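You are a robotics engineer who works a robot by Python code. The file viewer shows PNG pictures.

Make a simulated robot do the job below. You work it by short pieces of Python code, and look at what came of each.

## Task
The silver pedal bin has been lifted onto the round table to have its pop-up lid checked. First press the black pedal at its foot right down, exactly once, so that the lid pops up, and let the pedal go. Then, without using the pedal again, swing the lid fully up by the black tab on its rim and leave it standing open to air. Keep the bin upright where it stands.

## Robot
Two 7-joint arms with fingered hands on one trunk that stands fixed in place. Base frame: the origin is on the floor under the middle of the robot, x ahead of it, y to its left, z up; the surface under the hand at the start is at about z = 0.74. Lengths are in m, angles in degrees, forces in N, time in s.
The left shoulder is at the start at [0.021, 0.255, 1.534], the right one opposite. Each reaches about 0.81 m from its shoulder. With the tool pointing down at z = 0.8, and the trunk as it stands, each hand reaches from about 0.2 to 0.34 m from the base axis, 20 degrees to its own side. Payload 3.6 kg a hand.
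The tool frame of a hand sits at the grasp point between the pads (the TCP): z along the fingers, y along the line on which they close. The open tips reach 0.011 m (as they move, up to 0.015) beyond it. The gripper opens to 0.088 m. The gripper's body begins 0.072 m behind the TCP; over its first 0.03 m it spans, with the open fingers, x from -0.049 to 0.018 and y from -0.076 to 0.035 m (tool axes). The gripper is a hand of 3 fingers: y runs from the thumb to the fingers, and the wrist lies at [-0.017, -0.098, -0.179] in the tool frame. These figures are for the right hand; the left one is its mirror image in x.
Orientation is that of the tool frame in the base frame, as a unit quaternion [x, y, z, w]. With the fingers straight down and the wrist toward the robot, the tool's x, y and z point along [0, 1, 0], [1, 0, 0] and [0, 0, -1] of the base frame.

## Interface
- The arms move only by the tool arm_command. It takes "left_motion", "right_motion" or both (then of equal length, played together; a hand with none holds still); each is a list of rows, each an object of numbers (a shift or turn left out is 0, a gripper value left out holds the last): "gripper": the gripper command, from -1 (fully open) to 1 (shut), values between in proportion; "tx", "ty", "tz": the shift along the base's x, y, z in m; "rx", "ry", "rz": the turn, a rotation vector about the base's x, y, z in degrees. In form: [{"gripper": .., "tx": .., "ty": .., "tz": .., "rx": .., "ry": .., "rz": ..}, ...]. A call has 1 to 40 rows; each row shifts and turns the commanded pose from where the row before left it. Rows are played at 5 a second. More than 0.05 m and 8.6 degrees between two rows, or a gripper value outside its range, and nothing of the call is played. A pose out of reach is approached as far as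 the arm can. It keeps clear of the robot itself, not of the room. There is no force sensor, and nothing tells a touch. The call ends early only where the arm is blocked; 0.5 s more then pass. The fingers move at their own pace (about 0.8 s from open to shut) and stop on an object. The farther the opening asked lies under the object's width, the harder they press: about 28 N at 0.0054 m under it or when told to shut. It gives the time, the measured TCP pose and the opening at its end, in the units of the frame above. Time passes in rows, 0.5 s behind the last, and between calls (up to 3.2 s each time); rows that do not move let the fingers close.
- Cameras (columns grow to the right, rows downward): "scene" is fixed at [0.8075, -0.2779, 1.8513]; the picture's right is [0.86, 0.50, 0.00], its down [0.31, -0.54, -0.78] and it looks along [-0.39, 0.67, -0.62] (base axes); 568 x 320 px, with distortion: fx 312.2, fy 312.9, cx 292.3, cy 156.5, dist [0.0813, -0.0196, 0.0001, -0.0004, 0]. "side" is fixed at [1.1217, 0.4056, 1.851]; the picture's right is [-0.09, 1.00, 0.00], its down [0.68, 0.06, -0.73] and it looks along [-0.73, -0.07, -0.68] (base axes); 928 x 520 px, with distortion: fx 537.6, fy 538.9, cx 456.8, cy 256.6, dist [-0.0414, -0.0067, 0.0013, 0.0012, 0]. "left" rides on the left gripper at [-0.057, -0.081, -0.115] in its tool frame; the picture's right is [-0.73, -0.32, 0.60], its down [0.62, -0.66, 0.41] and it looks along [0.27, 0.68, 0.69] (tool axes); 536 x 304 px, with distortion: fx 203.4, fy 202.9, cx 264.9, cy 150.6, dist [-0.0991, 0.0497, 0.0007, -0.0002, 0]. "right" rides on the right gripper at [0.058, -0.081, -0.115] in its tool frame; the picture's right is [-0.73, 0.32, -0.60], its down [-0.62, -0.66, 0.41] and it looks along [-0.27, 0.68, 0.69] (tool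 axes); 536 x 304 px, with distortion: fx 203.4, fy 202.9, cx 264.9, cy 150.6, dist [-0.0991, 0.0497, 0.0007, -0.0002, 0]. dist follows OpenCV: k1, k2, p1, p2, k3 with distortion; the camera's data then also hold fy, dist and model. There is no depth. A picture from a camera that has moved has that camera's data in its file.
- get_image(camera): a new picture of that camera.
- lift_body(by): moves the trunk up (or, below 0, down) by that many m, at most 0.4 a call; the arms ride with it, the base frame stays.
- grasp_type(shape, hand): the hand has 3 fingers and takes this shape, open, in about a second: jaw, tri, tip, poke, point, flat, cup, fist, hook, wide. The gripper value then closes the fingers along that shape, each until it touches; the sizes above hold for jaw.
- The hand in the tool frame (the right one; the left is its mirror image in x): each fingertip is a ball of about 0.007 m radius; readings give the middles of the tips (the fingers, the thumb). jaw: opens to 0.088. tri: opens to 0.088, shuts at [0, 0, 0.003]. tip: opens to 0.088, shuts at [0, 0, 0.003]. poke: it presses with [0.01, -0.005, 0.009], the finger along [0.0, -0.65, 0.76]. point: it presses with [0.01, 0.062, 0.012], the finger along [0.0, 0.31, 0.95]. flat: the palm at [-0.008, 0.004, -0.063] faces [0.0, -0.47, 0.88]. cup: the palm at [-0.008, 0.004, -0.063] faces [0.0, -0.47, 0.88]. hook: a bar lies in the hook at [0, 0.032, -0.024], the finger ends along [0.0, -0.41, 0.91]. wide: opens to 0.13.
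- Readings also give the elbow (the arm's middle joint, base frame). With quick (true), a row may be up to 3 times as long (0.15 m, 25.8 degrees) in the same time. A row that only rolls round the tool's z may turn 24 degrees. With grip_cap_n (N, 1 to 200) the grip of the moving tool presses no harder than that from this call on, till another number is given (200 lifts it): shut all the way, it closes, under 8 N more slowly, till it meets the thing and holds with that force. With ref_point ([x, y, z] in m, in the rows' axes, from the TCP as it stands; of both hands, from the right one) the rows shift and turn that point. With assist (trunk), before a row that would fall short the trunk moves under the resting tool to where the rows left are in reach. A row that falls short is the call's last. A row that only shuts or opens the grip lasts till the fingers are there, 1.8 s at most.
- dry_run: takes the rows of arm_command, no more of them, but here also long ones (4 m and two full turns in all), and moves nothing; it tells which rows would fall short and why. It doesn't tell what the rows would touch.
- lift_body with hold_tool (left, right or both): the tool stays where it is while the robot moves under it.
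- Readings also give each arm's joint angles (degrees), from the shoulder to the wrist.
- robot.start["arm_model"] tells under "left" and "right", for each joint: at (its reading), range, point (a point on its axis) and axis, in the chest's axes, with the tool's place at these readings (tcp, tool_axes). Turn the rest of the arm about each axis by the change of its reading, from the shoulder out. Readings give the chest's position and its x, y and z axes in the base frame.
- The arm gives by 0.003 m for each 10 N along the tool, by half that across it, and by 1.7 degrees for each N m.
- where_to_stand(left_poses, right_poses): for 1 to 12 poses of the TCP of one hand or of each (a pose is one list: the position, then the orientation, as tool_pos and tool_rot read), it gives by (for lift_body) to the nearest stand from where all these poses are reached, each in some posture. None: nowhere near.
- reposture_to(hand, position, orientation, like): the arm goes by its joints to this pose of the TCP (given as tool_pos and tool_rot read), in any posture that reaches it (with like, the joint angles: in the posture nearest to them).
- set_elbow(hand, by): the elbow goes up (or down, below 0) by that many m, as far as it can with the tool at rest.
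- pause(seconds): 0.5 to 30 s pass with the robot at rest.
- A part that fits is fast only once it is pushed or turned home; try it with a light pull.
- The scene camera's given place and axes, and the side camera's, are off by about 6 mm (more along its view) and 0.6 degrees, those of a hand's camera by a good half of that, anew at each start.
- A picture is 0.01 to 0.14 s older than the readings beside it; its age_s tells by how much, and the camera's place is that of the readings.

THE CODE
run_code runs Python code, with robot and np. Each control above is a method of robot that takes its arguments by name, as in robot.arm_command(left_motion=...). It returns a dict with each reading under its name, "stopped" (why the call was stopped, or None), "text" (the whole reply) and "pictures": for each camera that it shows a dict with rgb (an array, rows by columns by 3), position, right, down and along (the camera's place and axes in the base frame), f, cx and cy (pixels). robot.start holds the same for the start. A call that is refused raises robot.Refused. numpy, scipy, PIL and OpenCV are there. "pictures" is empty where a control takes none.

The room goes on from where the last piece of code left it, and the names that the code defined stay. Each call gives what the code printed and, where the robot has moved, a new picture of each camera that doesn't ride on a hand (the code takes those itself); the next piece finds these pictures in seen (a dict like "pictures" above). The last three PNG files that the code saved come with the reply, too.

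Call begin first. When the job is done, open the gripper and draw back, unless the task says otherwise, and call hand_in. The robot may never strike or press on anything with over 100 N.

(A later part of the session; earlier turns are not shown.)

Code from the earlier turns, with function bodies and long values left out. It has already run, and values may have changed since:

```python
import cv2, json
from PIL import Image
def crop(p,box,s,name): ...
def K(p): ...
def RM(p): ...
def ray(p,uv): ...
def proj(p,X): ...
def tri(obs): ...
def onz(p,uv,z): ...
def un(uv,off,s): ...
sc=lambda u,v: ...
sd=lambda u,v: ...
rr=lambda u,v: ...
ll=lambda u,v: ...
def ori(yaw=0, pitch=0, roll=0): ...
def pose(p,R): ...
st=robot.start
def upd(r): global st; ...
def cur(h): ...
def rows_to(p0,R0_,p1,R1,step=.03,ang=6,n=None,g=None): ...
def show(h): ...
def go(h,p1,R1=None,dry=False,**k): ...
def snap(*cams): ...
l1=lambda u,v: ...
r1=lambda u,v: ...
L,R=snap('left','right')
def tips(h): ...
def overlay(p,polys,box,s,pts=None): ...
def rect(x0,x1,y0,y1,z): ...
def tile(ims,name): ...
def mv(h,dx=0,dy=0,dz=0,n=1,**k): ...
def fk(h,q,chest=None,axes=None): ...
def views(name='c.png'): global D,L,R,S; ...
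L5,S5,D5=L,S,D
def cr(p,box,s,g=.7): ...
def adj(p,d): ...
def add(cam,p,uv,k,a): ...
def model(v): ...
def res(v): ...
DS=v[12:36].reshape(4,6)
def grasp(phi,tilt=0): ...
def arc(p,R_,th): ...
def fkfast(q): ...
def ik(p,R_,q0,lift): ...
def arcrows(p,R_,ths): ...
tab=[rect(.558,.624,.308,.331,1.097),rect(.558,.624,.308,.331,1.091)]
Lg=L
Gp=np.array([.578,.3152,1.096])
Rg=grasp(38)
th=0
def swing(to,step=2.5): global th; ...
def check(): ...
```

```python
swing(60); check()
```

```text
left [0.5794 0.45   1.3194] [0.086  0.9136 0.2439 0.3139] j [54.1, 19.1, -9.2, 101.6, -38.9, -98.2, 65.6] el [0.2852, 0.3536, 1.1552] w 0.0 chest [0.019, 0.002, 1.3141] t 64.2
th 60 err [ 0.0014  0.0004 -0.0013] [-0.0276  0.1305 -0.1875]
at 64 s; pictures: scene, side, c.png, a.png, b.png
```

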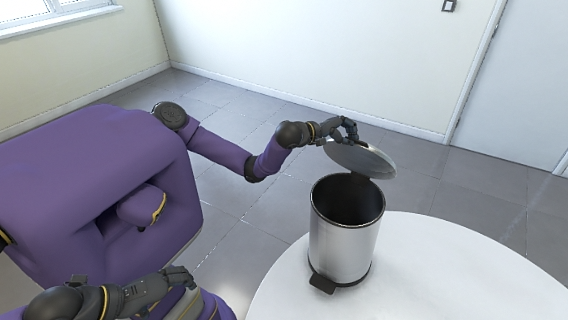

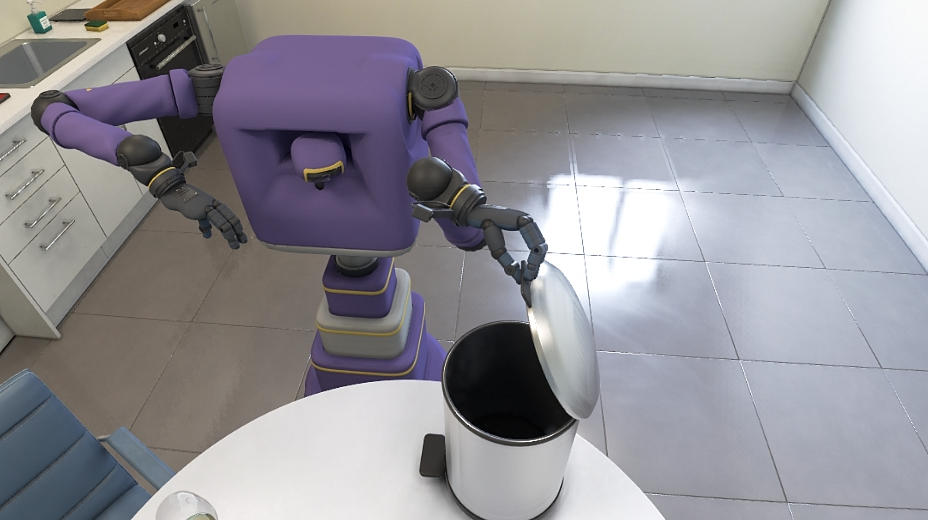

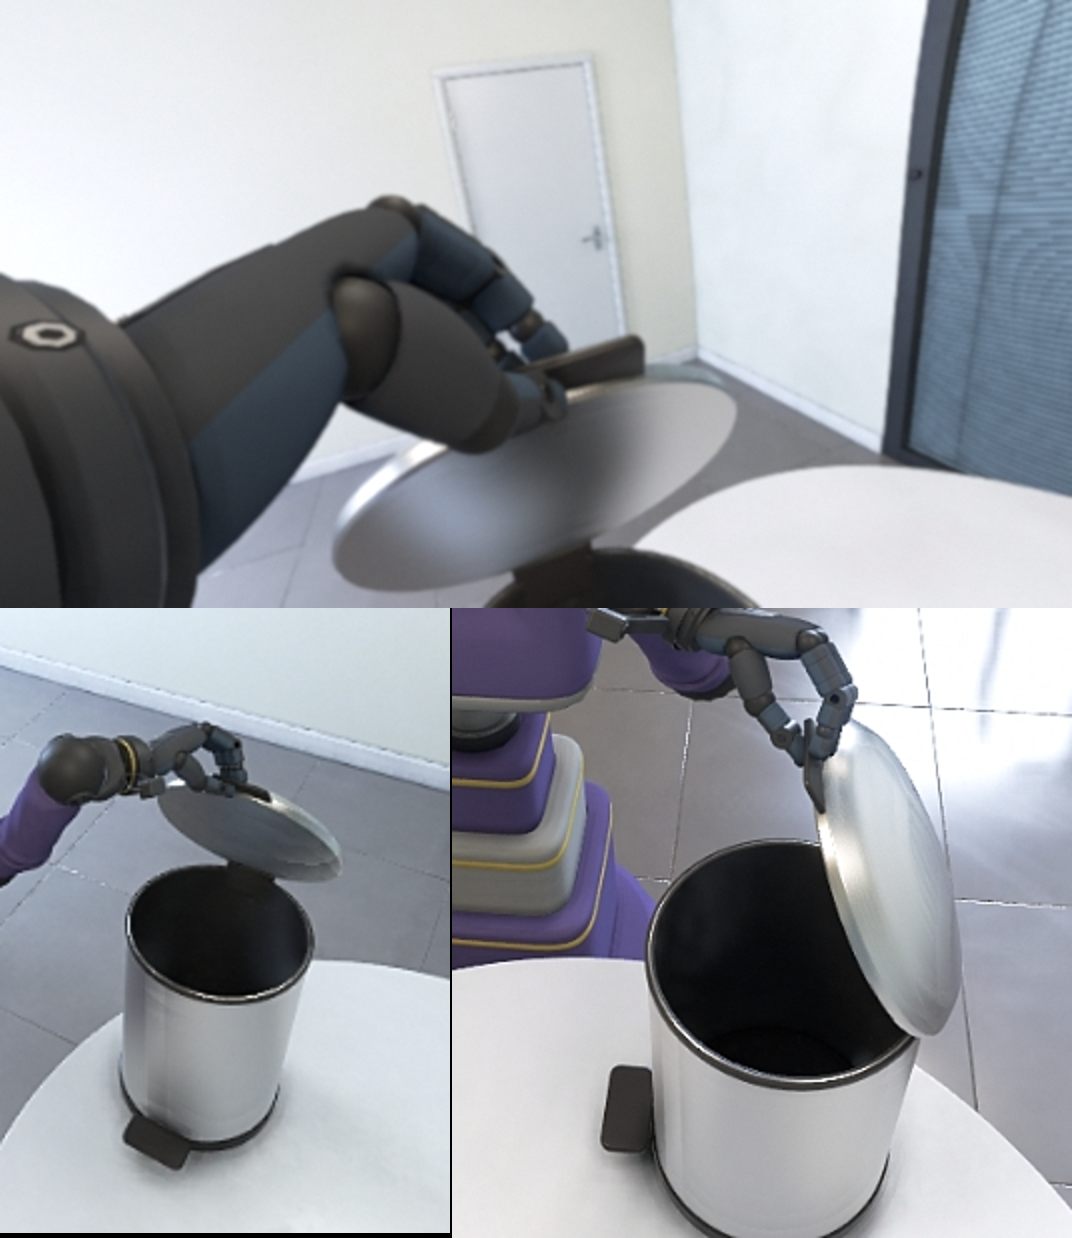

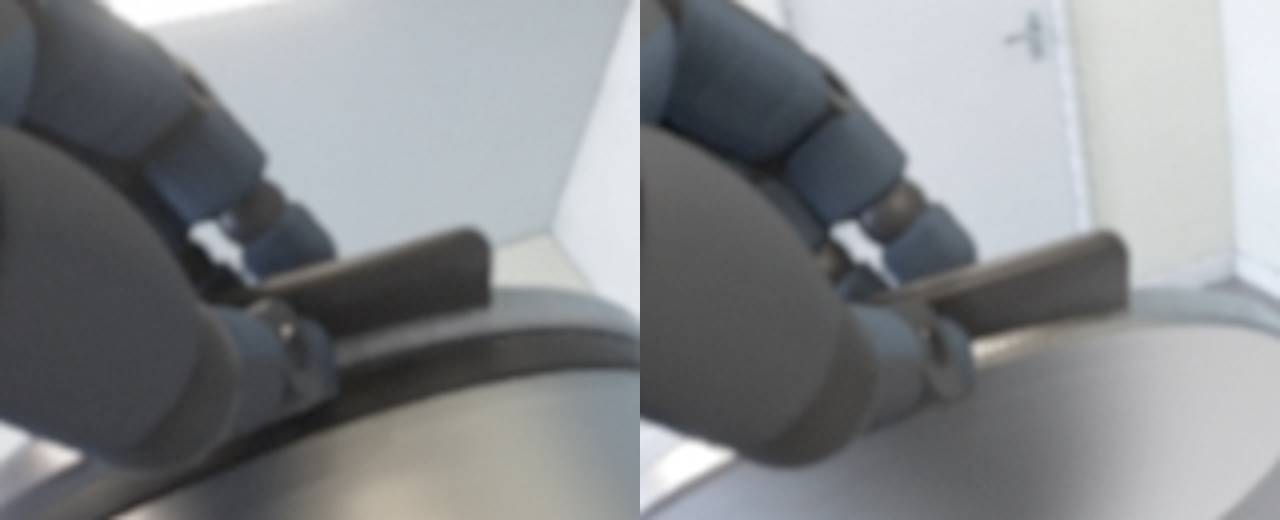

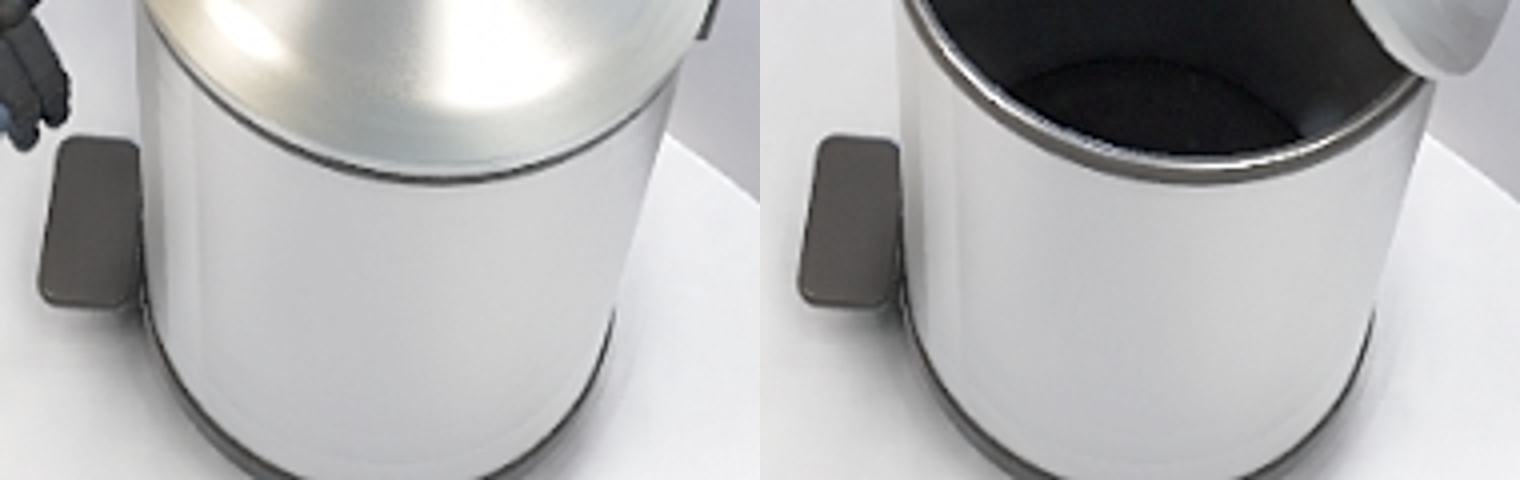

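```python
def views(name='c.png'):
    global L,R,S,D
    L,R,S,D=snap('left','right','scene','side')
    a=Image.fromarray(L['rgb']).resize((1072,608),Image.BICUBIC)
    b=Image.fromarray(S['rgb']).crop((270,60,450,310)).resize((450,625),Image.BICUBIC)
    c=Image.fromarray(D['rgb']).crop((410,205,720,520)).resize((620,630),Image.BICUBIC)
    im=Image.new('RGB',(1072,1238)); im.paste(a,(0,0)); im.paste(b,(0,608)); im.paste(c,(452,608)); im.save(name)
swing(86,2); check()
```

```text
left [0.5802 0.5639 1.3541] [0.012  0.9454 0.033  0.3241] j [70.7, 23.6, 10.0, 82.0, -22.6, -100.3, 60.9] el [0.3074, 0.3843, 1.2379] w 0.0 chest [0.0192, 0.0004, 1.3151] t 67.8
th 86 err [0.0022 0.0012 0.0007] [ 0.0256  0.1529 -0.0638]
at 68 s; pictures: scene, side, c.png, a.png, b.png
```

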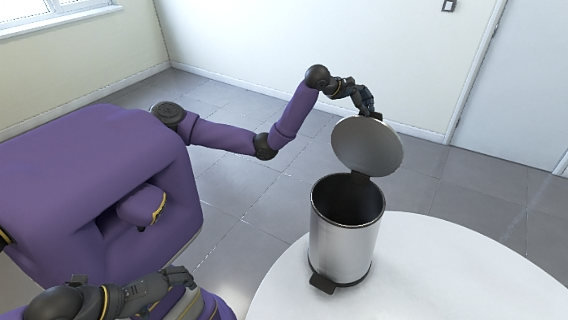

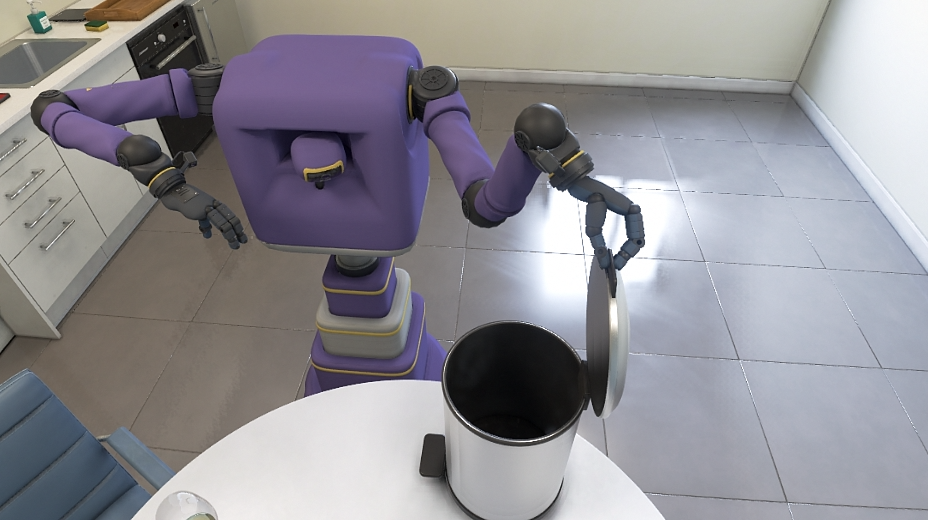

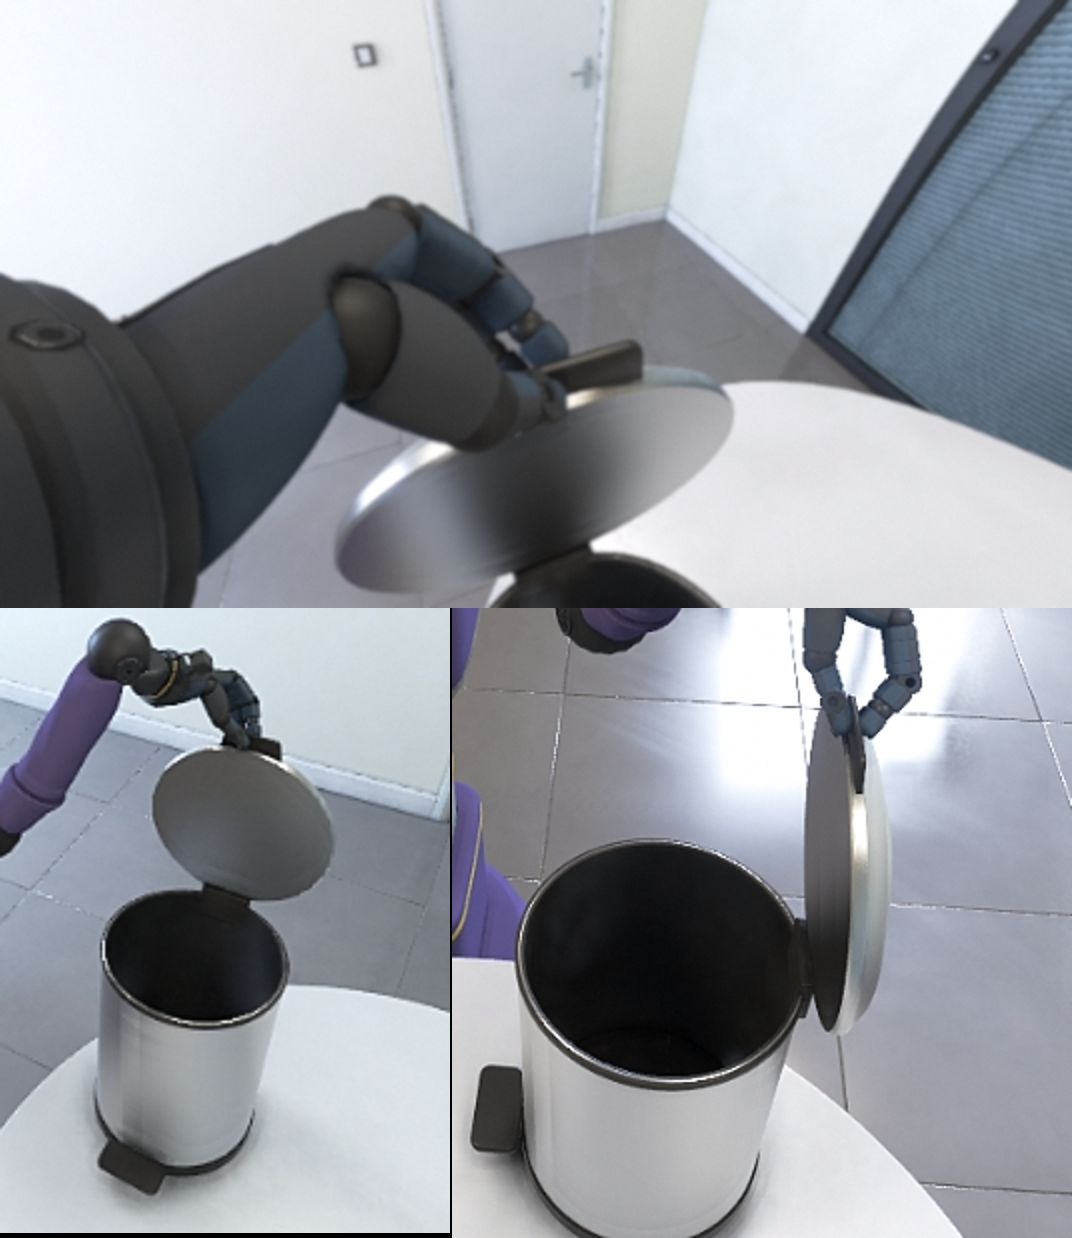

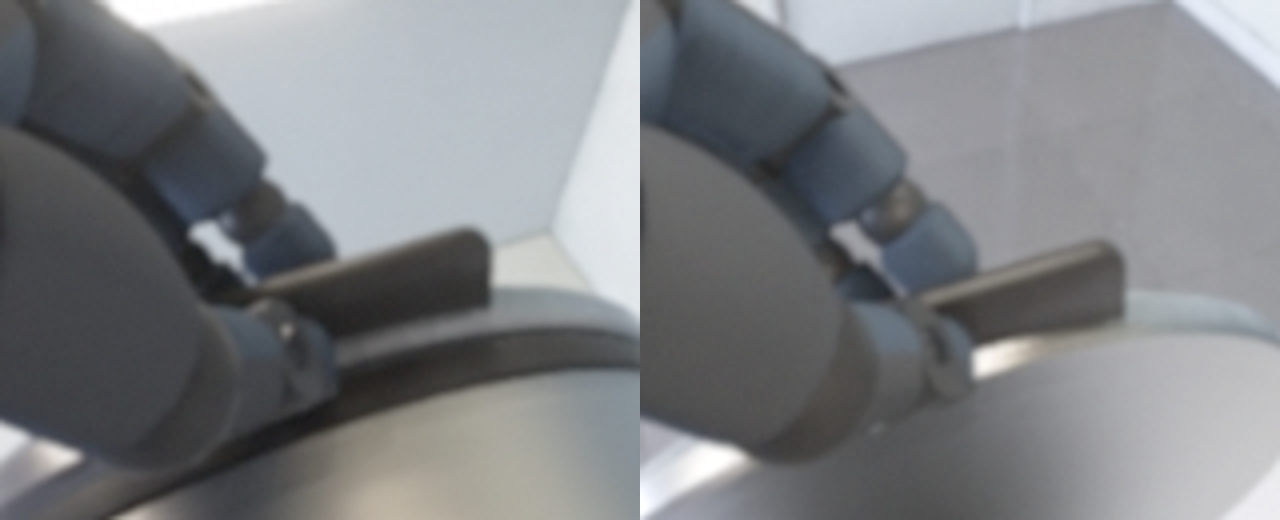

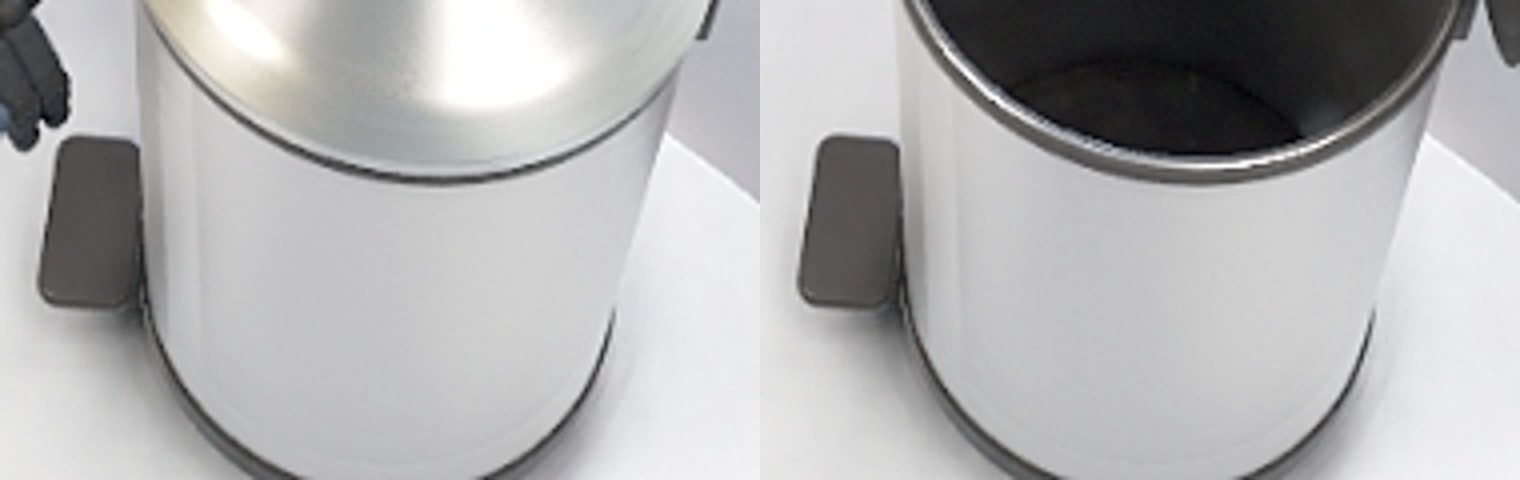

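```python
Dref=D
def rimshift(Dn,Dr=None):
    Dr=Dref if Dr is None else Dr
    g=lambda p:cv2.cvtColor(p['rgb'],cv2.COLOR_RGB2GRAY).astype(np.float32)[330:450,432:540]
    W=np.eye(2,3,dtype=np.float32)
    _,W=cv2.findTransformECC(g(Dr),g(Dn),W,cv2.MOTION_TRANSLATION,(3,100,1e-6),None,3)
    return W[:,2]
log=[]
for i in range(7):
    swing(th+1.5,.75); Dn,=snap('side'); s=rimshift(Dn); log.append((th,Dn)); print('   rim shift px',s)
    if np.abs(s).max()>.35 or st['stopped']: break
check()
```

```text
left [0.5794 0.5694 1.3539] [0.008  0.9454 0.022  0.3251] j [71.7, 24.0, 10.8, 80.4, -22.0, -100.1, 60.8] el [0.3087, 0.3863, 1.243] w 0.0 chest [0.019, 0.0005, 1.3151] t 68.5
th 87.5 err [ 0.0014 -0.0002  0.0002] [ 0.1834  0.0432 -0.0451]
   rim shift px [-0.0067  0.0074]
left [0.5791 0.5755 1.3544] [0.005  0.9457 0.011  0.3249] j [72.4, 24.4, 11.6, 79.2, -21.4, -100.1, 60.6] el [0.3082, 0.3876, 1.247] w 0.0 chest [0.0194, 0.0001, 1.3151] t 69.7
th 89.0 err [ 0.0011 -0.0009  0.0006] [ 0.3779  0.0806 -0.1306]
   rim shift px [0.0048 0.0054]
left [0.5787 0.5826 1.3533] [ 0.001   0.9457 -0.002   0.3249] j [73.5, 24.9, 12.6, 77.2, -20.7, -99.9, 60.5] el [0.3079, 0.389, 1.2512] w 0.0 chest [0.0187, 0.0018, 1.3141] t 70.6
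th 90.5 err [ 0.0007 -0.0007 -0.0005] [ 0.3207  0.0787 -0.1833]
   rim shift px [ 0.0042 -0.0063]
left [0.5784 0.5882 1.3535] [-0.002   0.9452 -0.014   0.3261] j [74.3, 25.4, 13.5, 75.7, -20.1, -99.6, 60.4] el [0.3097, 0.3918, 1.2582] w 0.0 chest [0.0189, 0.0018, 1.3141] t 71.3
th 92.0 err [ 0.0004 -0.0019 -0.    ] [ 0.4081 -0.0715 -0.3045]
   rim shift px [-0.0011 -0.0096]
left [0.5786 0.596  1.3534] [-0.008   0.9453 -0.026   0.3251] j [75.8, 25.9, 14.1, 73.0, -19.9, -99.4, 60.6] el [0.3087, 0.3994, 1.2645] w 0.0 chest [0.0185, 0.002, 1.3141] t 72.1
th 93.5 err [ 0.0006 -0.001   0.0003] [ 0.3831  0.0391 -0.1045]
   rim shift px [-0.0002 -0.0062]
left [0.5802 0.6004 1.3527] [-0.011   0.9447 -0.042   0.3249] j [76.8, 26.4, 15.0, 71.1, -19.0, -99.2, 60.4] el [0.3087, 0.3992, 1.2694] w 0.0 chest [0.0191, -0.0013, 1.3153] t 73.0
th 95.0 err [ 0.0022 -0.0034  0.0002] [ 0.0387  0.0258 -0.3765]
   rim shift px [ 0.0533 -0.0492]
left [0.5801 0.6066 1.3526] [-0.016   0.9437 -0.055   0.3259] j [77.9, 27.0, 15.8, 69.0, -18.4, -98.8, 60.5] el [0.3071, 0.4025, 1.2765] w 0.0 chest [0.019, -0.0013, 1.3153] t 73.8
th 96.5 err [ 0.0021 -0.004   0.0009] [-0.0574 -0.1213 -0.3118]
   rim shift px [ 1.9714 -0.502 ]
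at 74 s; pictures: scene, side, c.png, a.png, b.png
```

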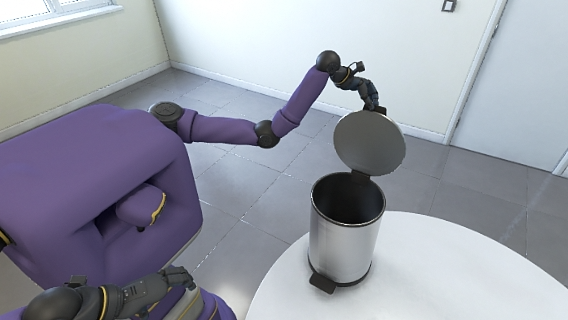

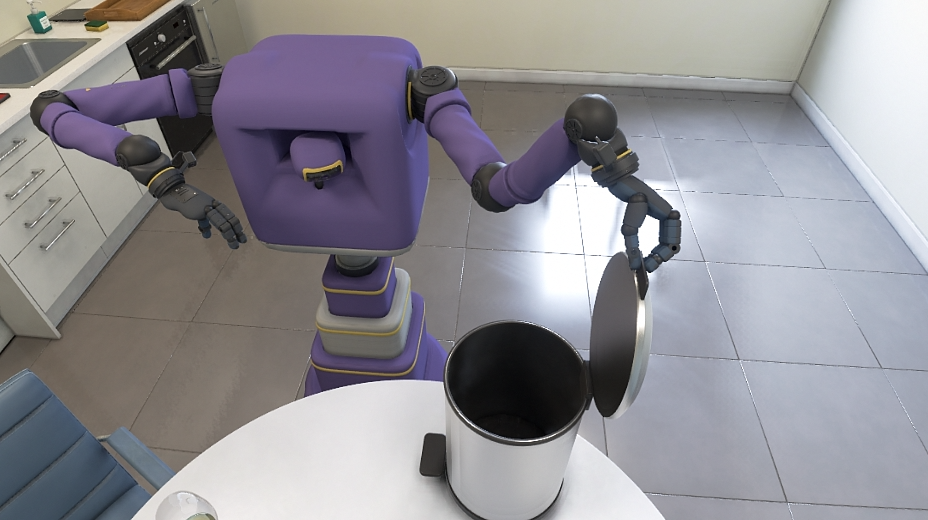

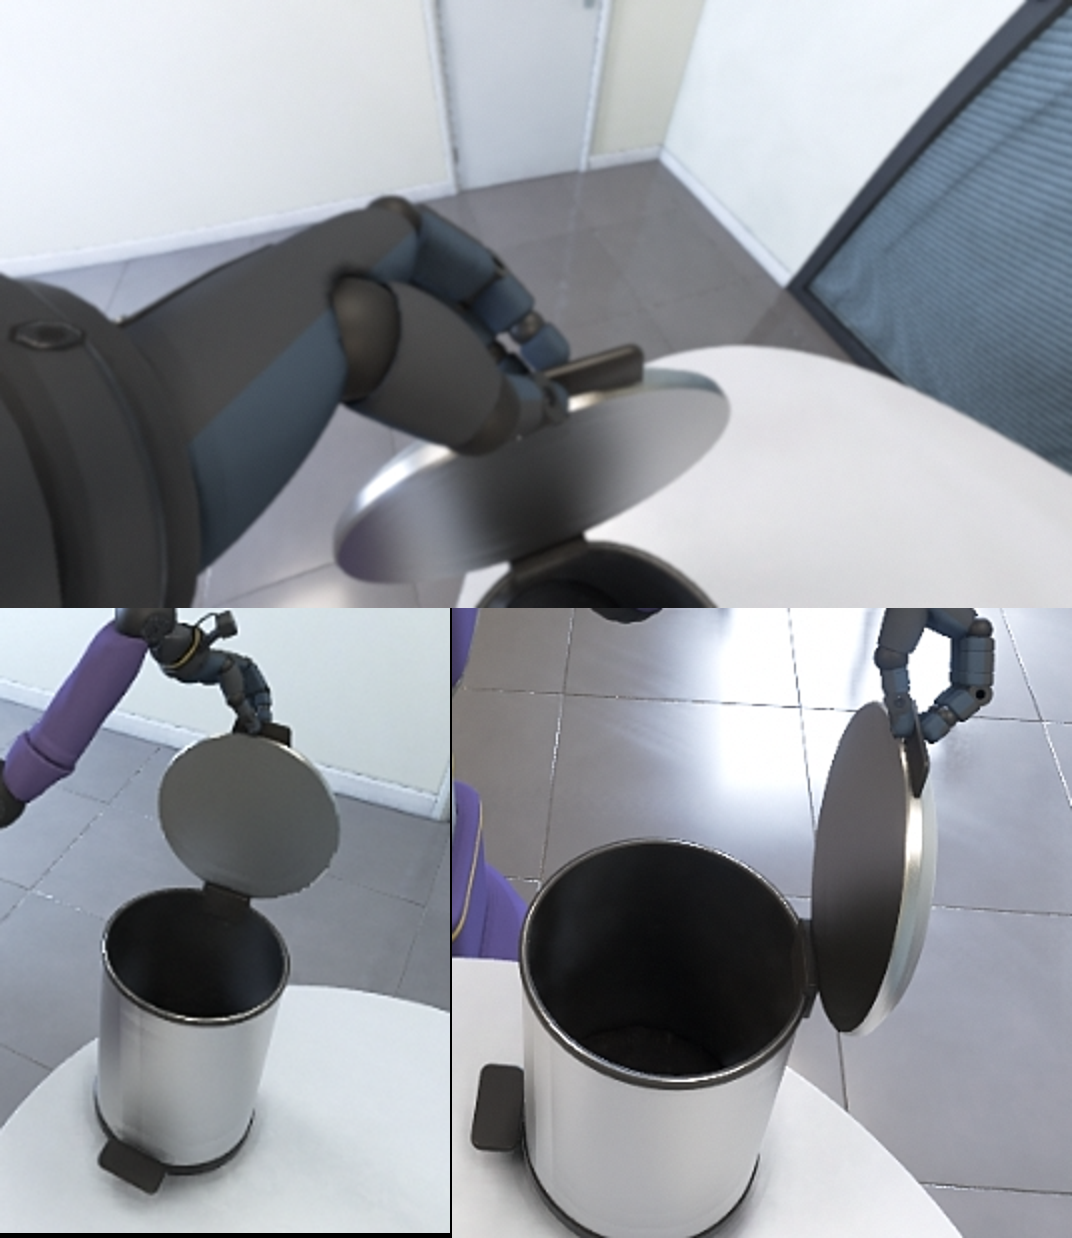

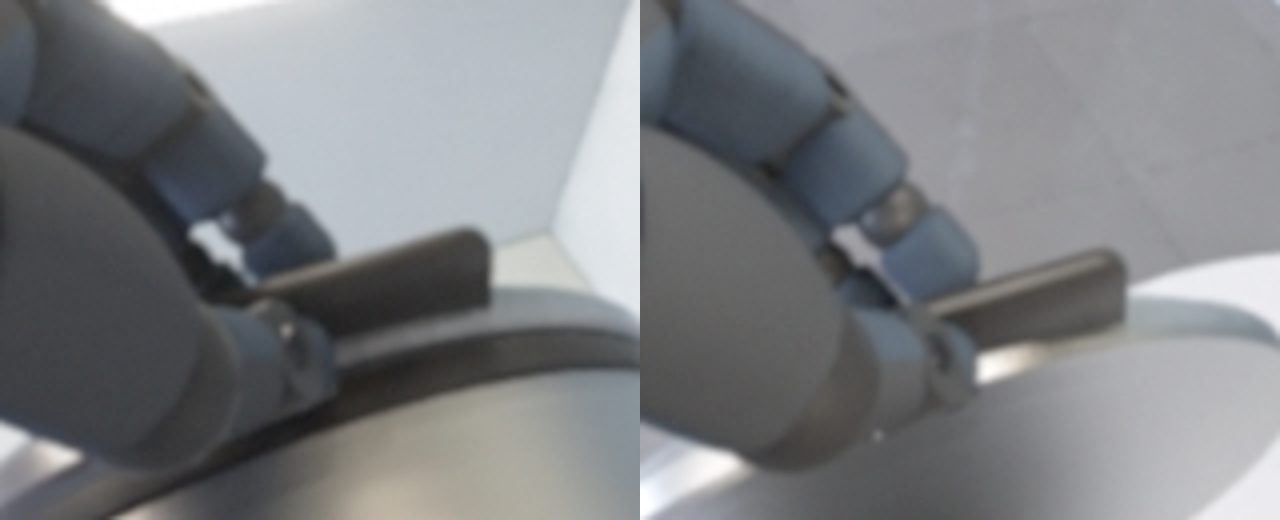

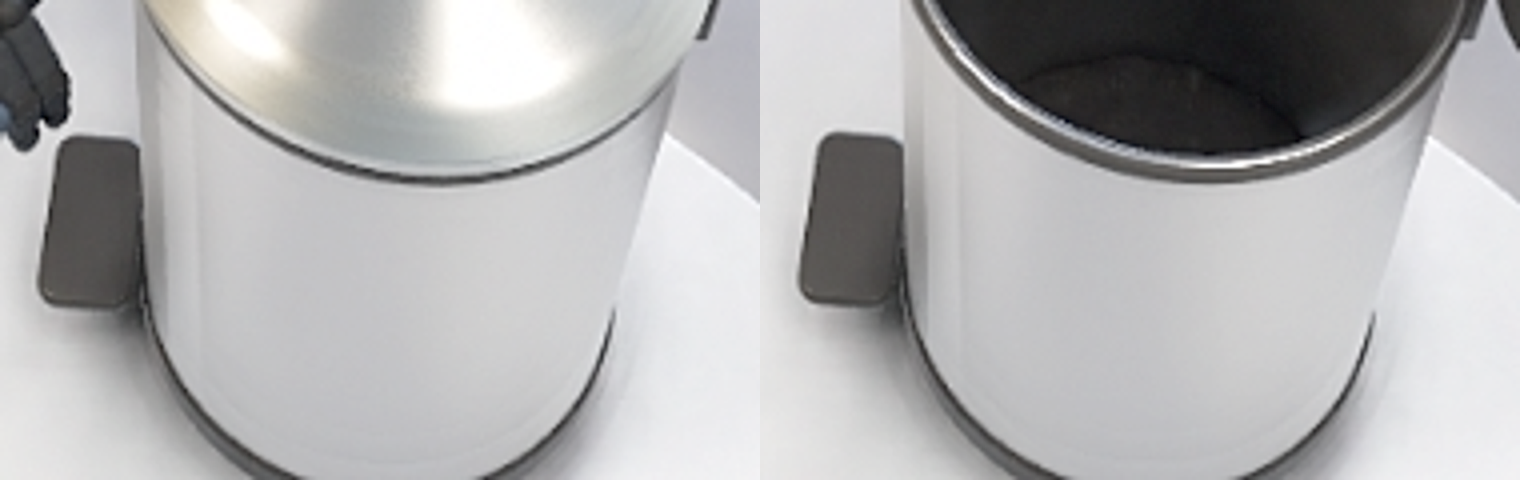

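```python
swing(94.9,.4); Dn,=snap('side'); print(rimshift(Dn)); Dstop=Dn
upd(robot.arm_command(left_motion=[dict(gripper=.8),dict(gripper=.65),dict(gripper=.5),dict(gripper=.4)])); show('left')
upd(robot.pause(seconds=2))
views(); print(rimshift(D))
tile([cr(Dstop,(570,220,690,430),4),cr(D,(570,220,690,430),4)],'a.png')
```

```text
left [0.5793 0.6006 1.3531] [-0.013   0.9444 -0.04    0.3261] j [76.8, 26.3, 15.0, 71.1, -19.2, -99.1, 60.6] el [0.3076, 0.4002, 1.2722] w 0.0 chest [0.0193, -0.0012, 1.3153] t 74.7
th 94.9 err [ 0.0013 -0.0027  0.0006] [ 0.0777 -0.107  -0.0793]
[ 0.0903 -0.1046]
left [0.5799 0.6015 1.3531] [-0.014   0.9444 -0.04    0.3261] j [76.7, 26.3, 15.1, 71.1, -19.4, -99.0, 60.7] el [0.3076, 0.4002, 1.2722] w 0.0261 chest [0.0191, 0.0002, 1.3151] t 76.9
[ 0.0872 -0.1111]
at 79 s; pictures: scene, side, c.png, a.png
```

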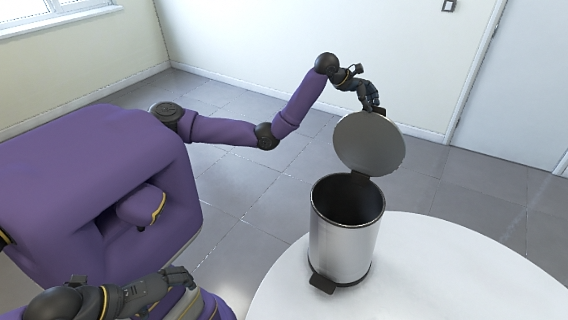

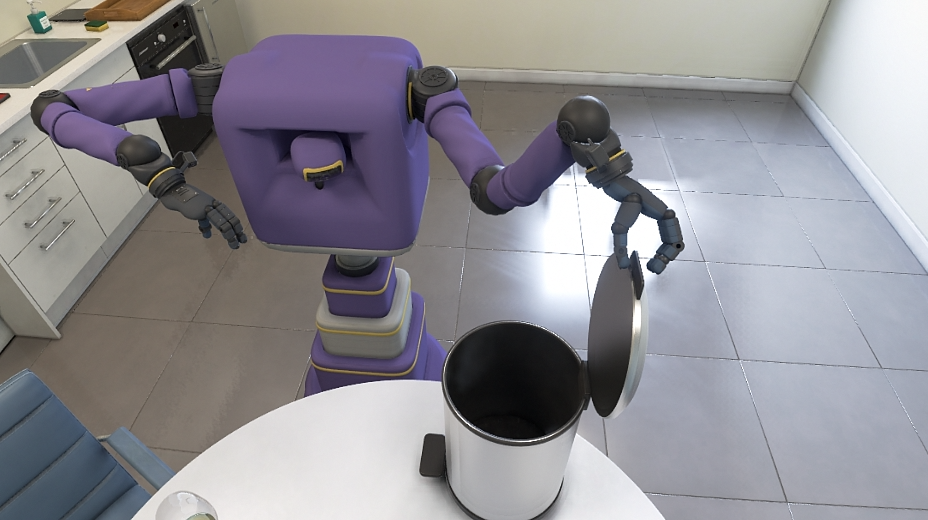

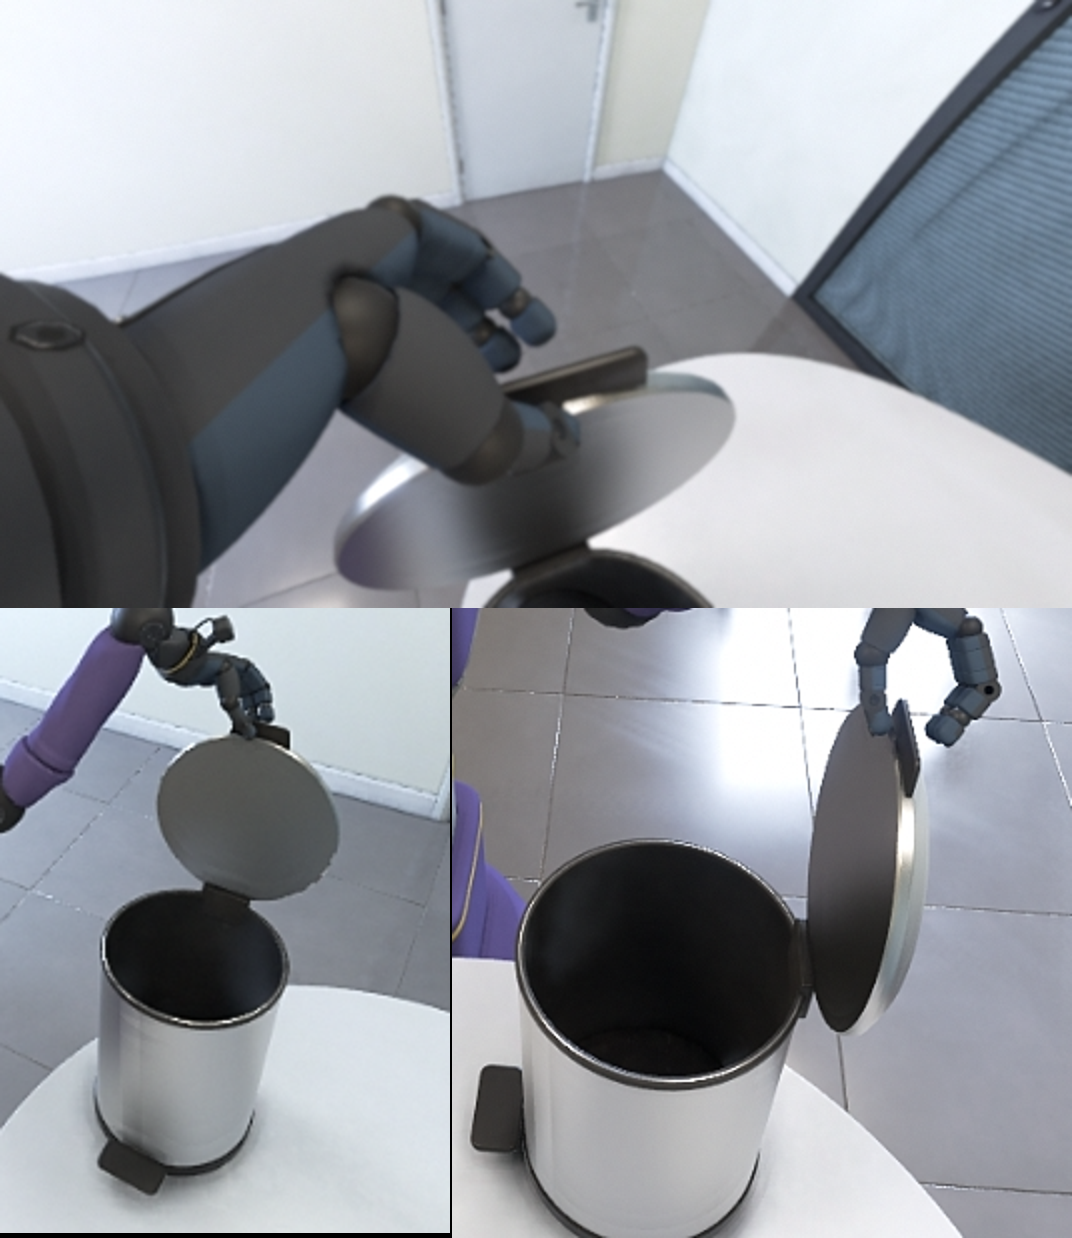

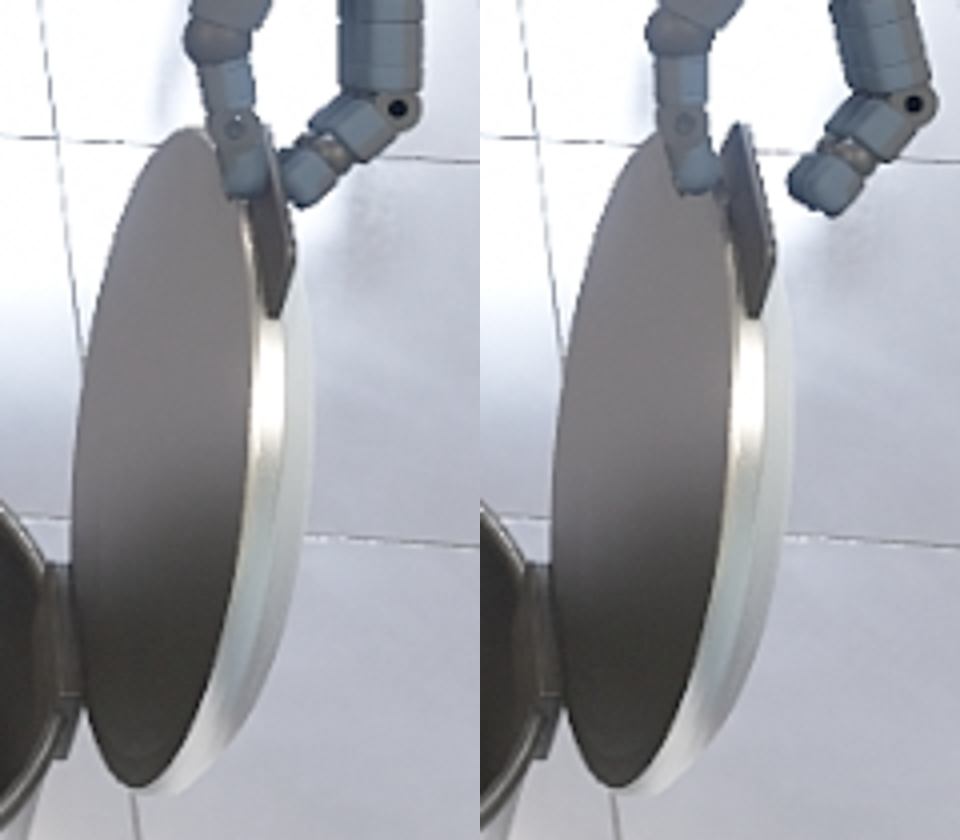

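```python
Dfree=D
p,R_=cur('left'); a=R_.apply([0,0,1]); print(a)
go('left',p-.07*a,step=.01)
p,R_=cur('left')
go('left',[.42,.50,1.44],dry=True)
go('left',[.42,.50,1.44],step=.02,g=-1)
upd(robot.pause(seconds=6))
views(); print(rimshift(D))
tile([cr(Dfree,(410,220,690,520),3),cr(D,(410,220,690,520),3)],'a.png')
Image.fromarray(R['rgb']).resize((1072,608)).save('b.png')
```

```text
[ 0.6171 -0.0664 -0.7841]
left [0.5345 0.6054 1.4071] [-0.014   0.9444 -0.04    0.3261] j [82.9, 28.8, 13.8, 74.7, -20.0, -107.4, 55.6] el [0.3037, 0.4115, 1.3001] w 0.026 chest [0.0191, 0.0002, 1.3151] t 80.9
every row is in reach
left fingertips at the last pose, as now bent (base frame): [[0.431, 0.523, 1.442], [0.415, 0.522, 1.43], [0.421, 0.48, 1.44]]
left [0.4233 0.5005 1.4388] [-0.014   0.9444 -0.04    0.3261] j [91.6, 0.1, 30.4, 106.6, -64.0, -115.6, 20.8] el [0.349, 0.2698, 1.3345] w 0.0877 chest [0.0188, -0.0011, 1.3123] t 83.6
[ 0.089 -0.098]
at 90 s; pictures: scene, side, c.png, a.png, b.png
```

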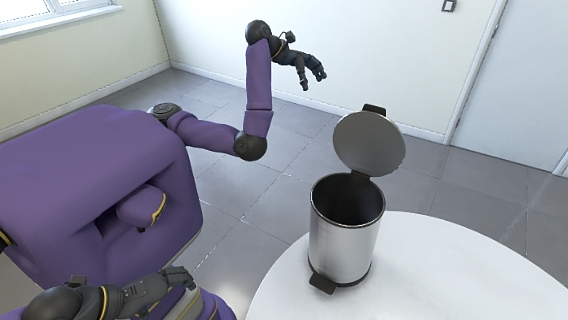

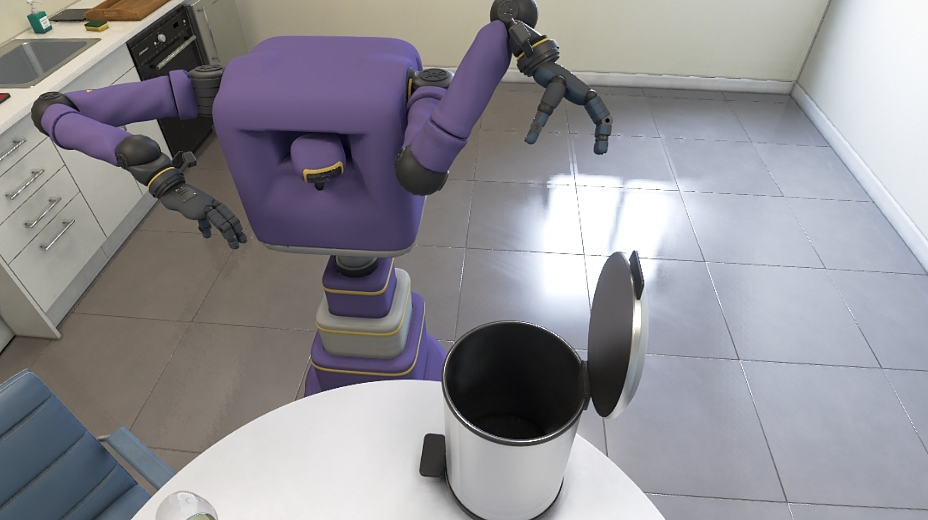

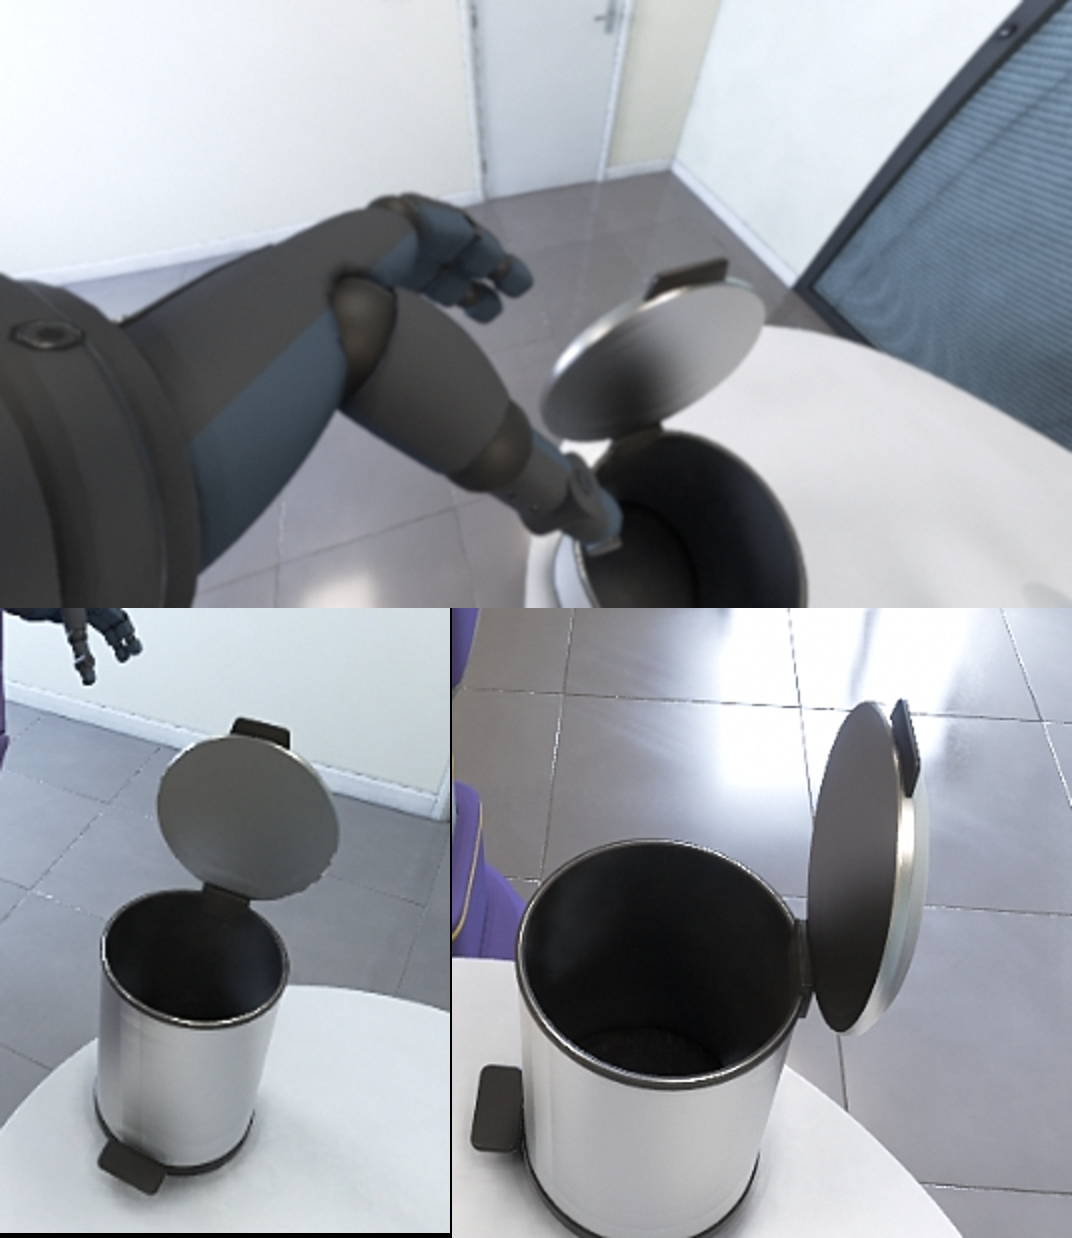

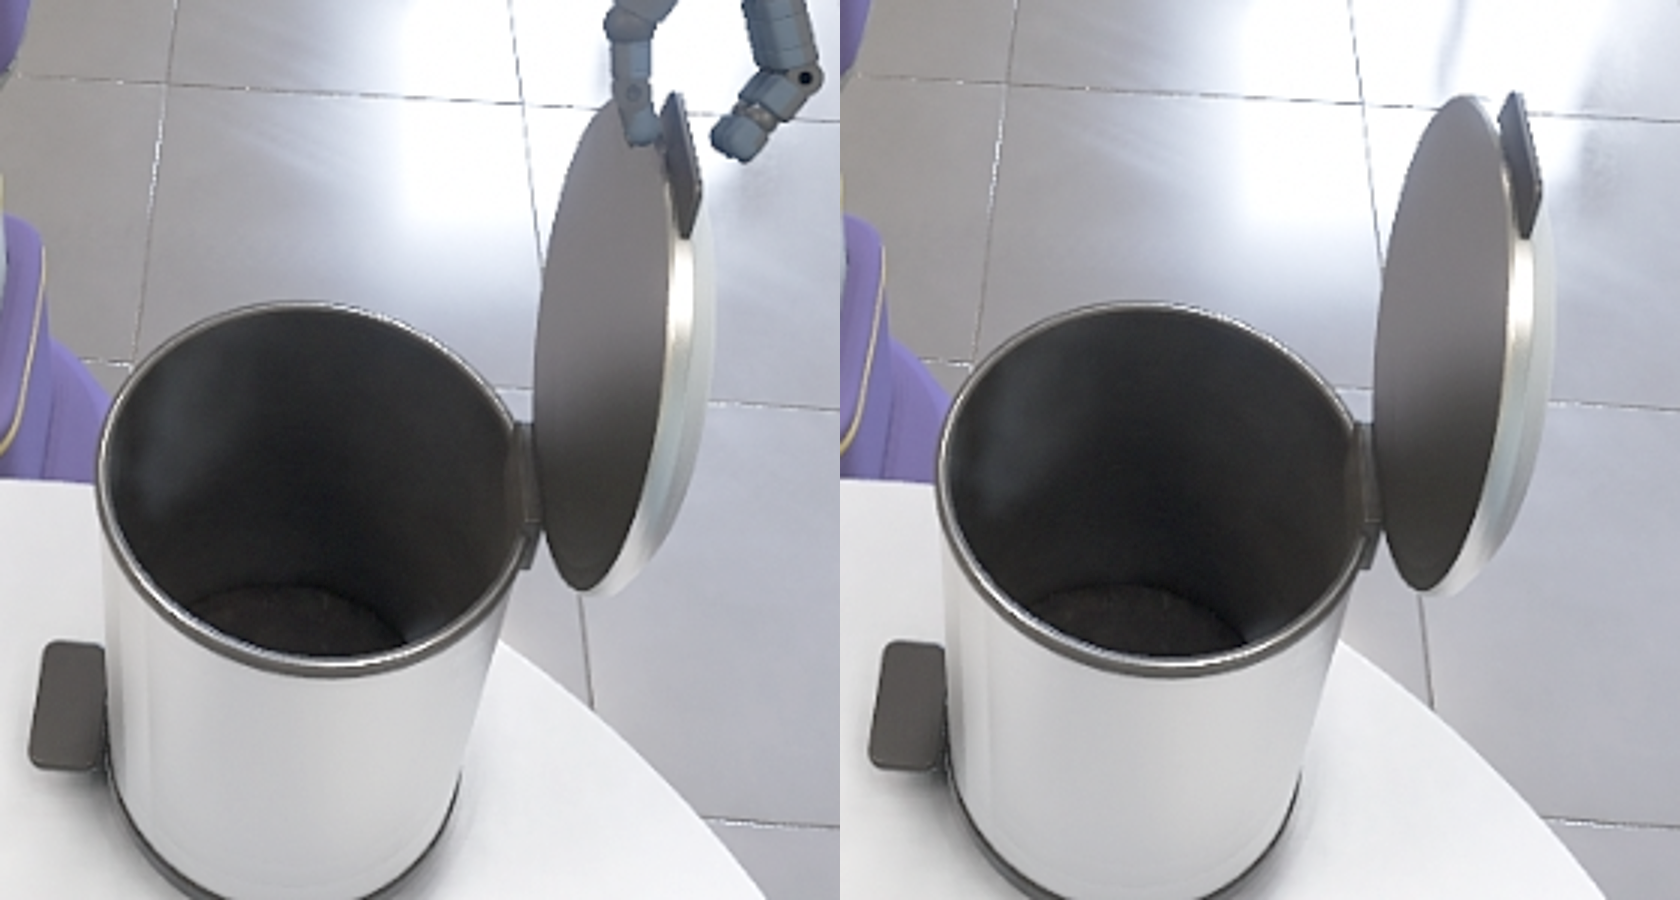

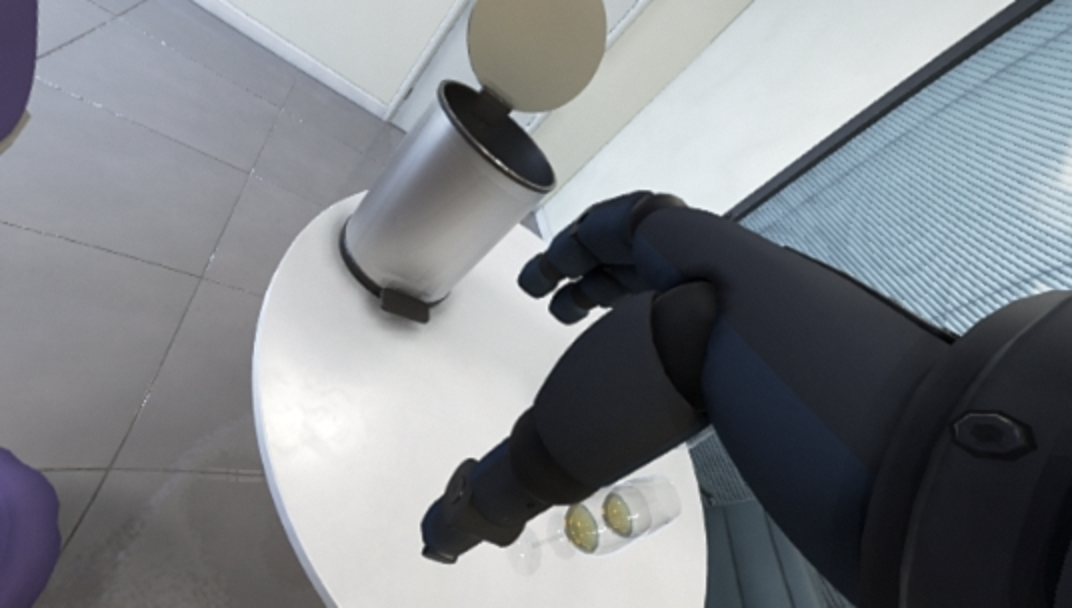

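Request:
hand_in()

```text
Handed in.
```

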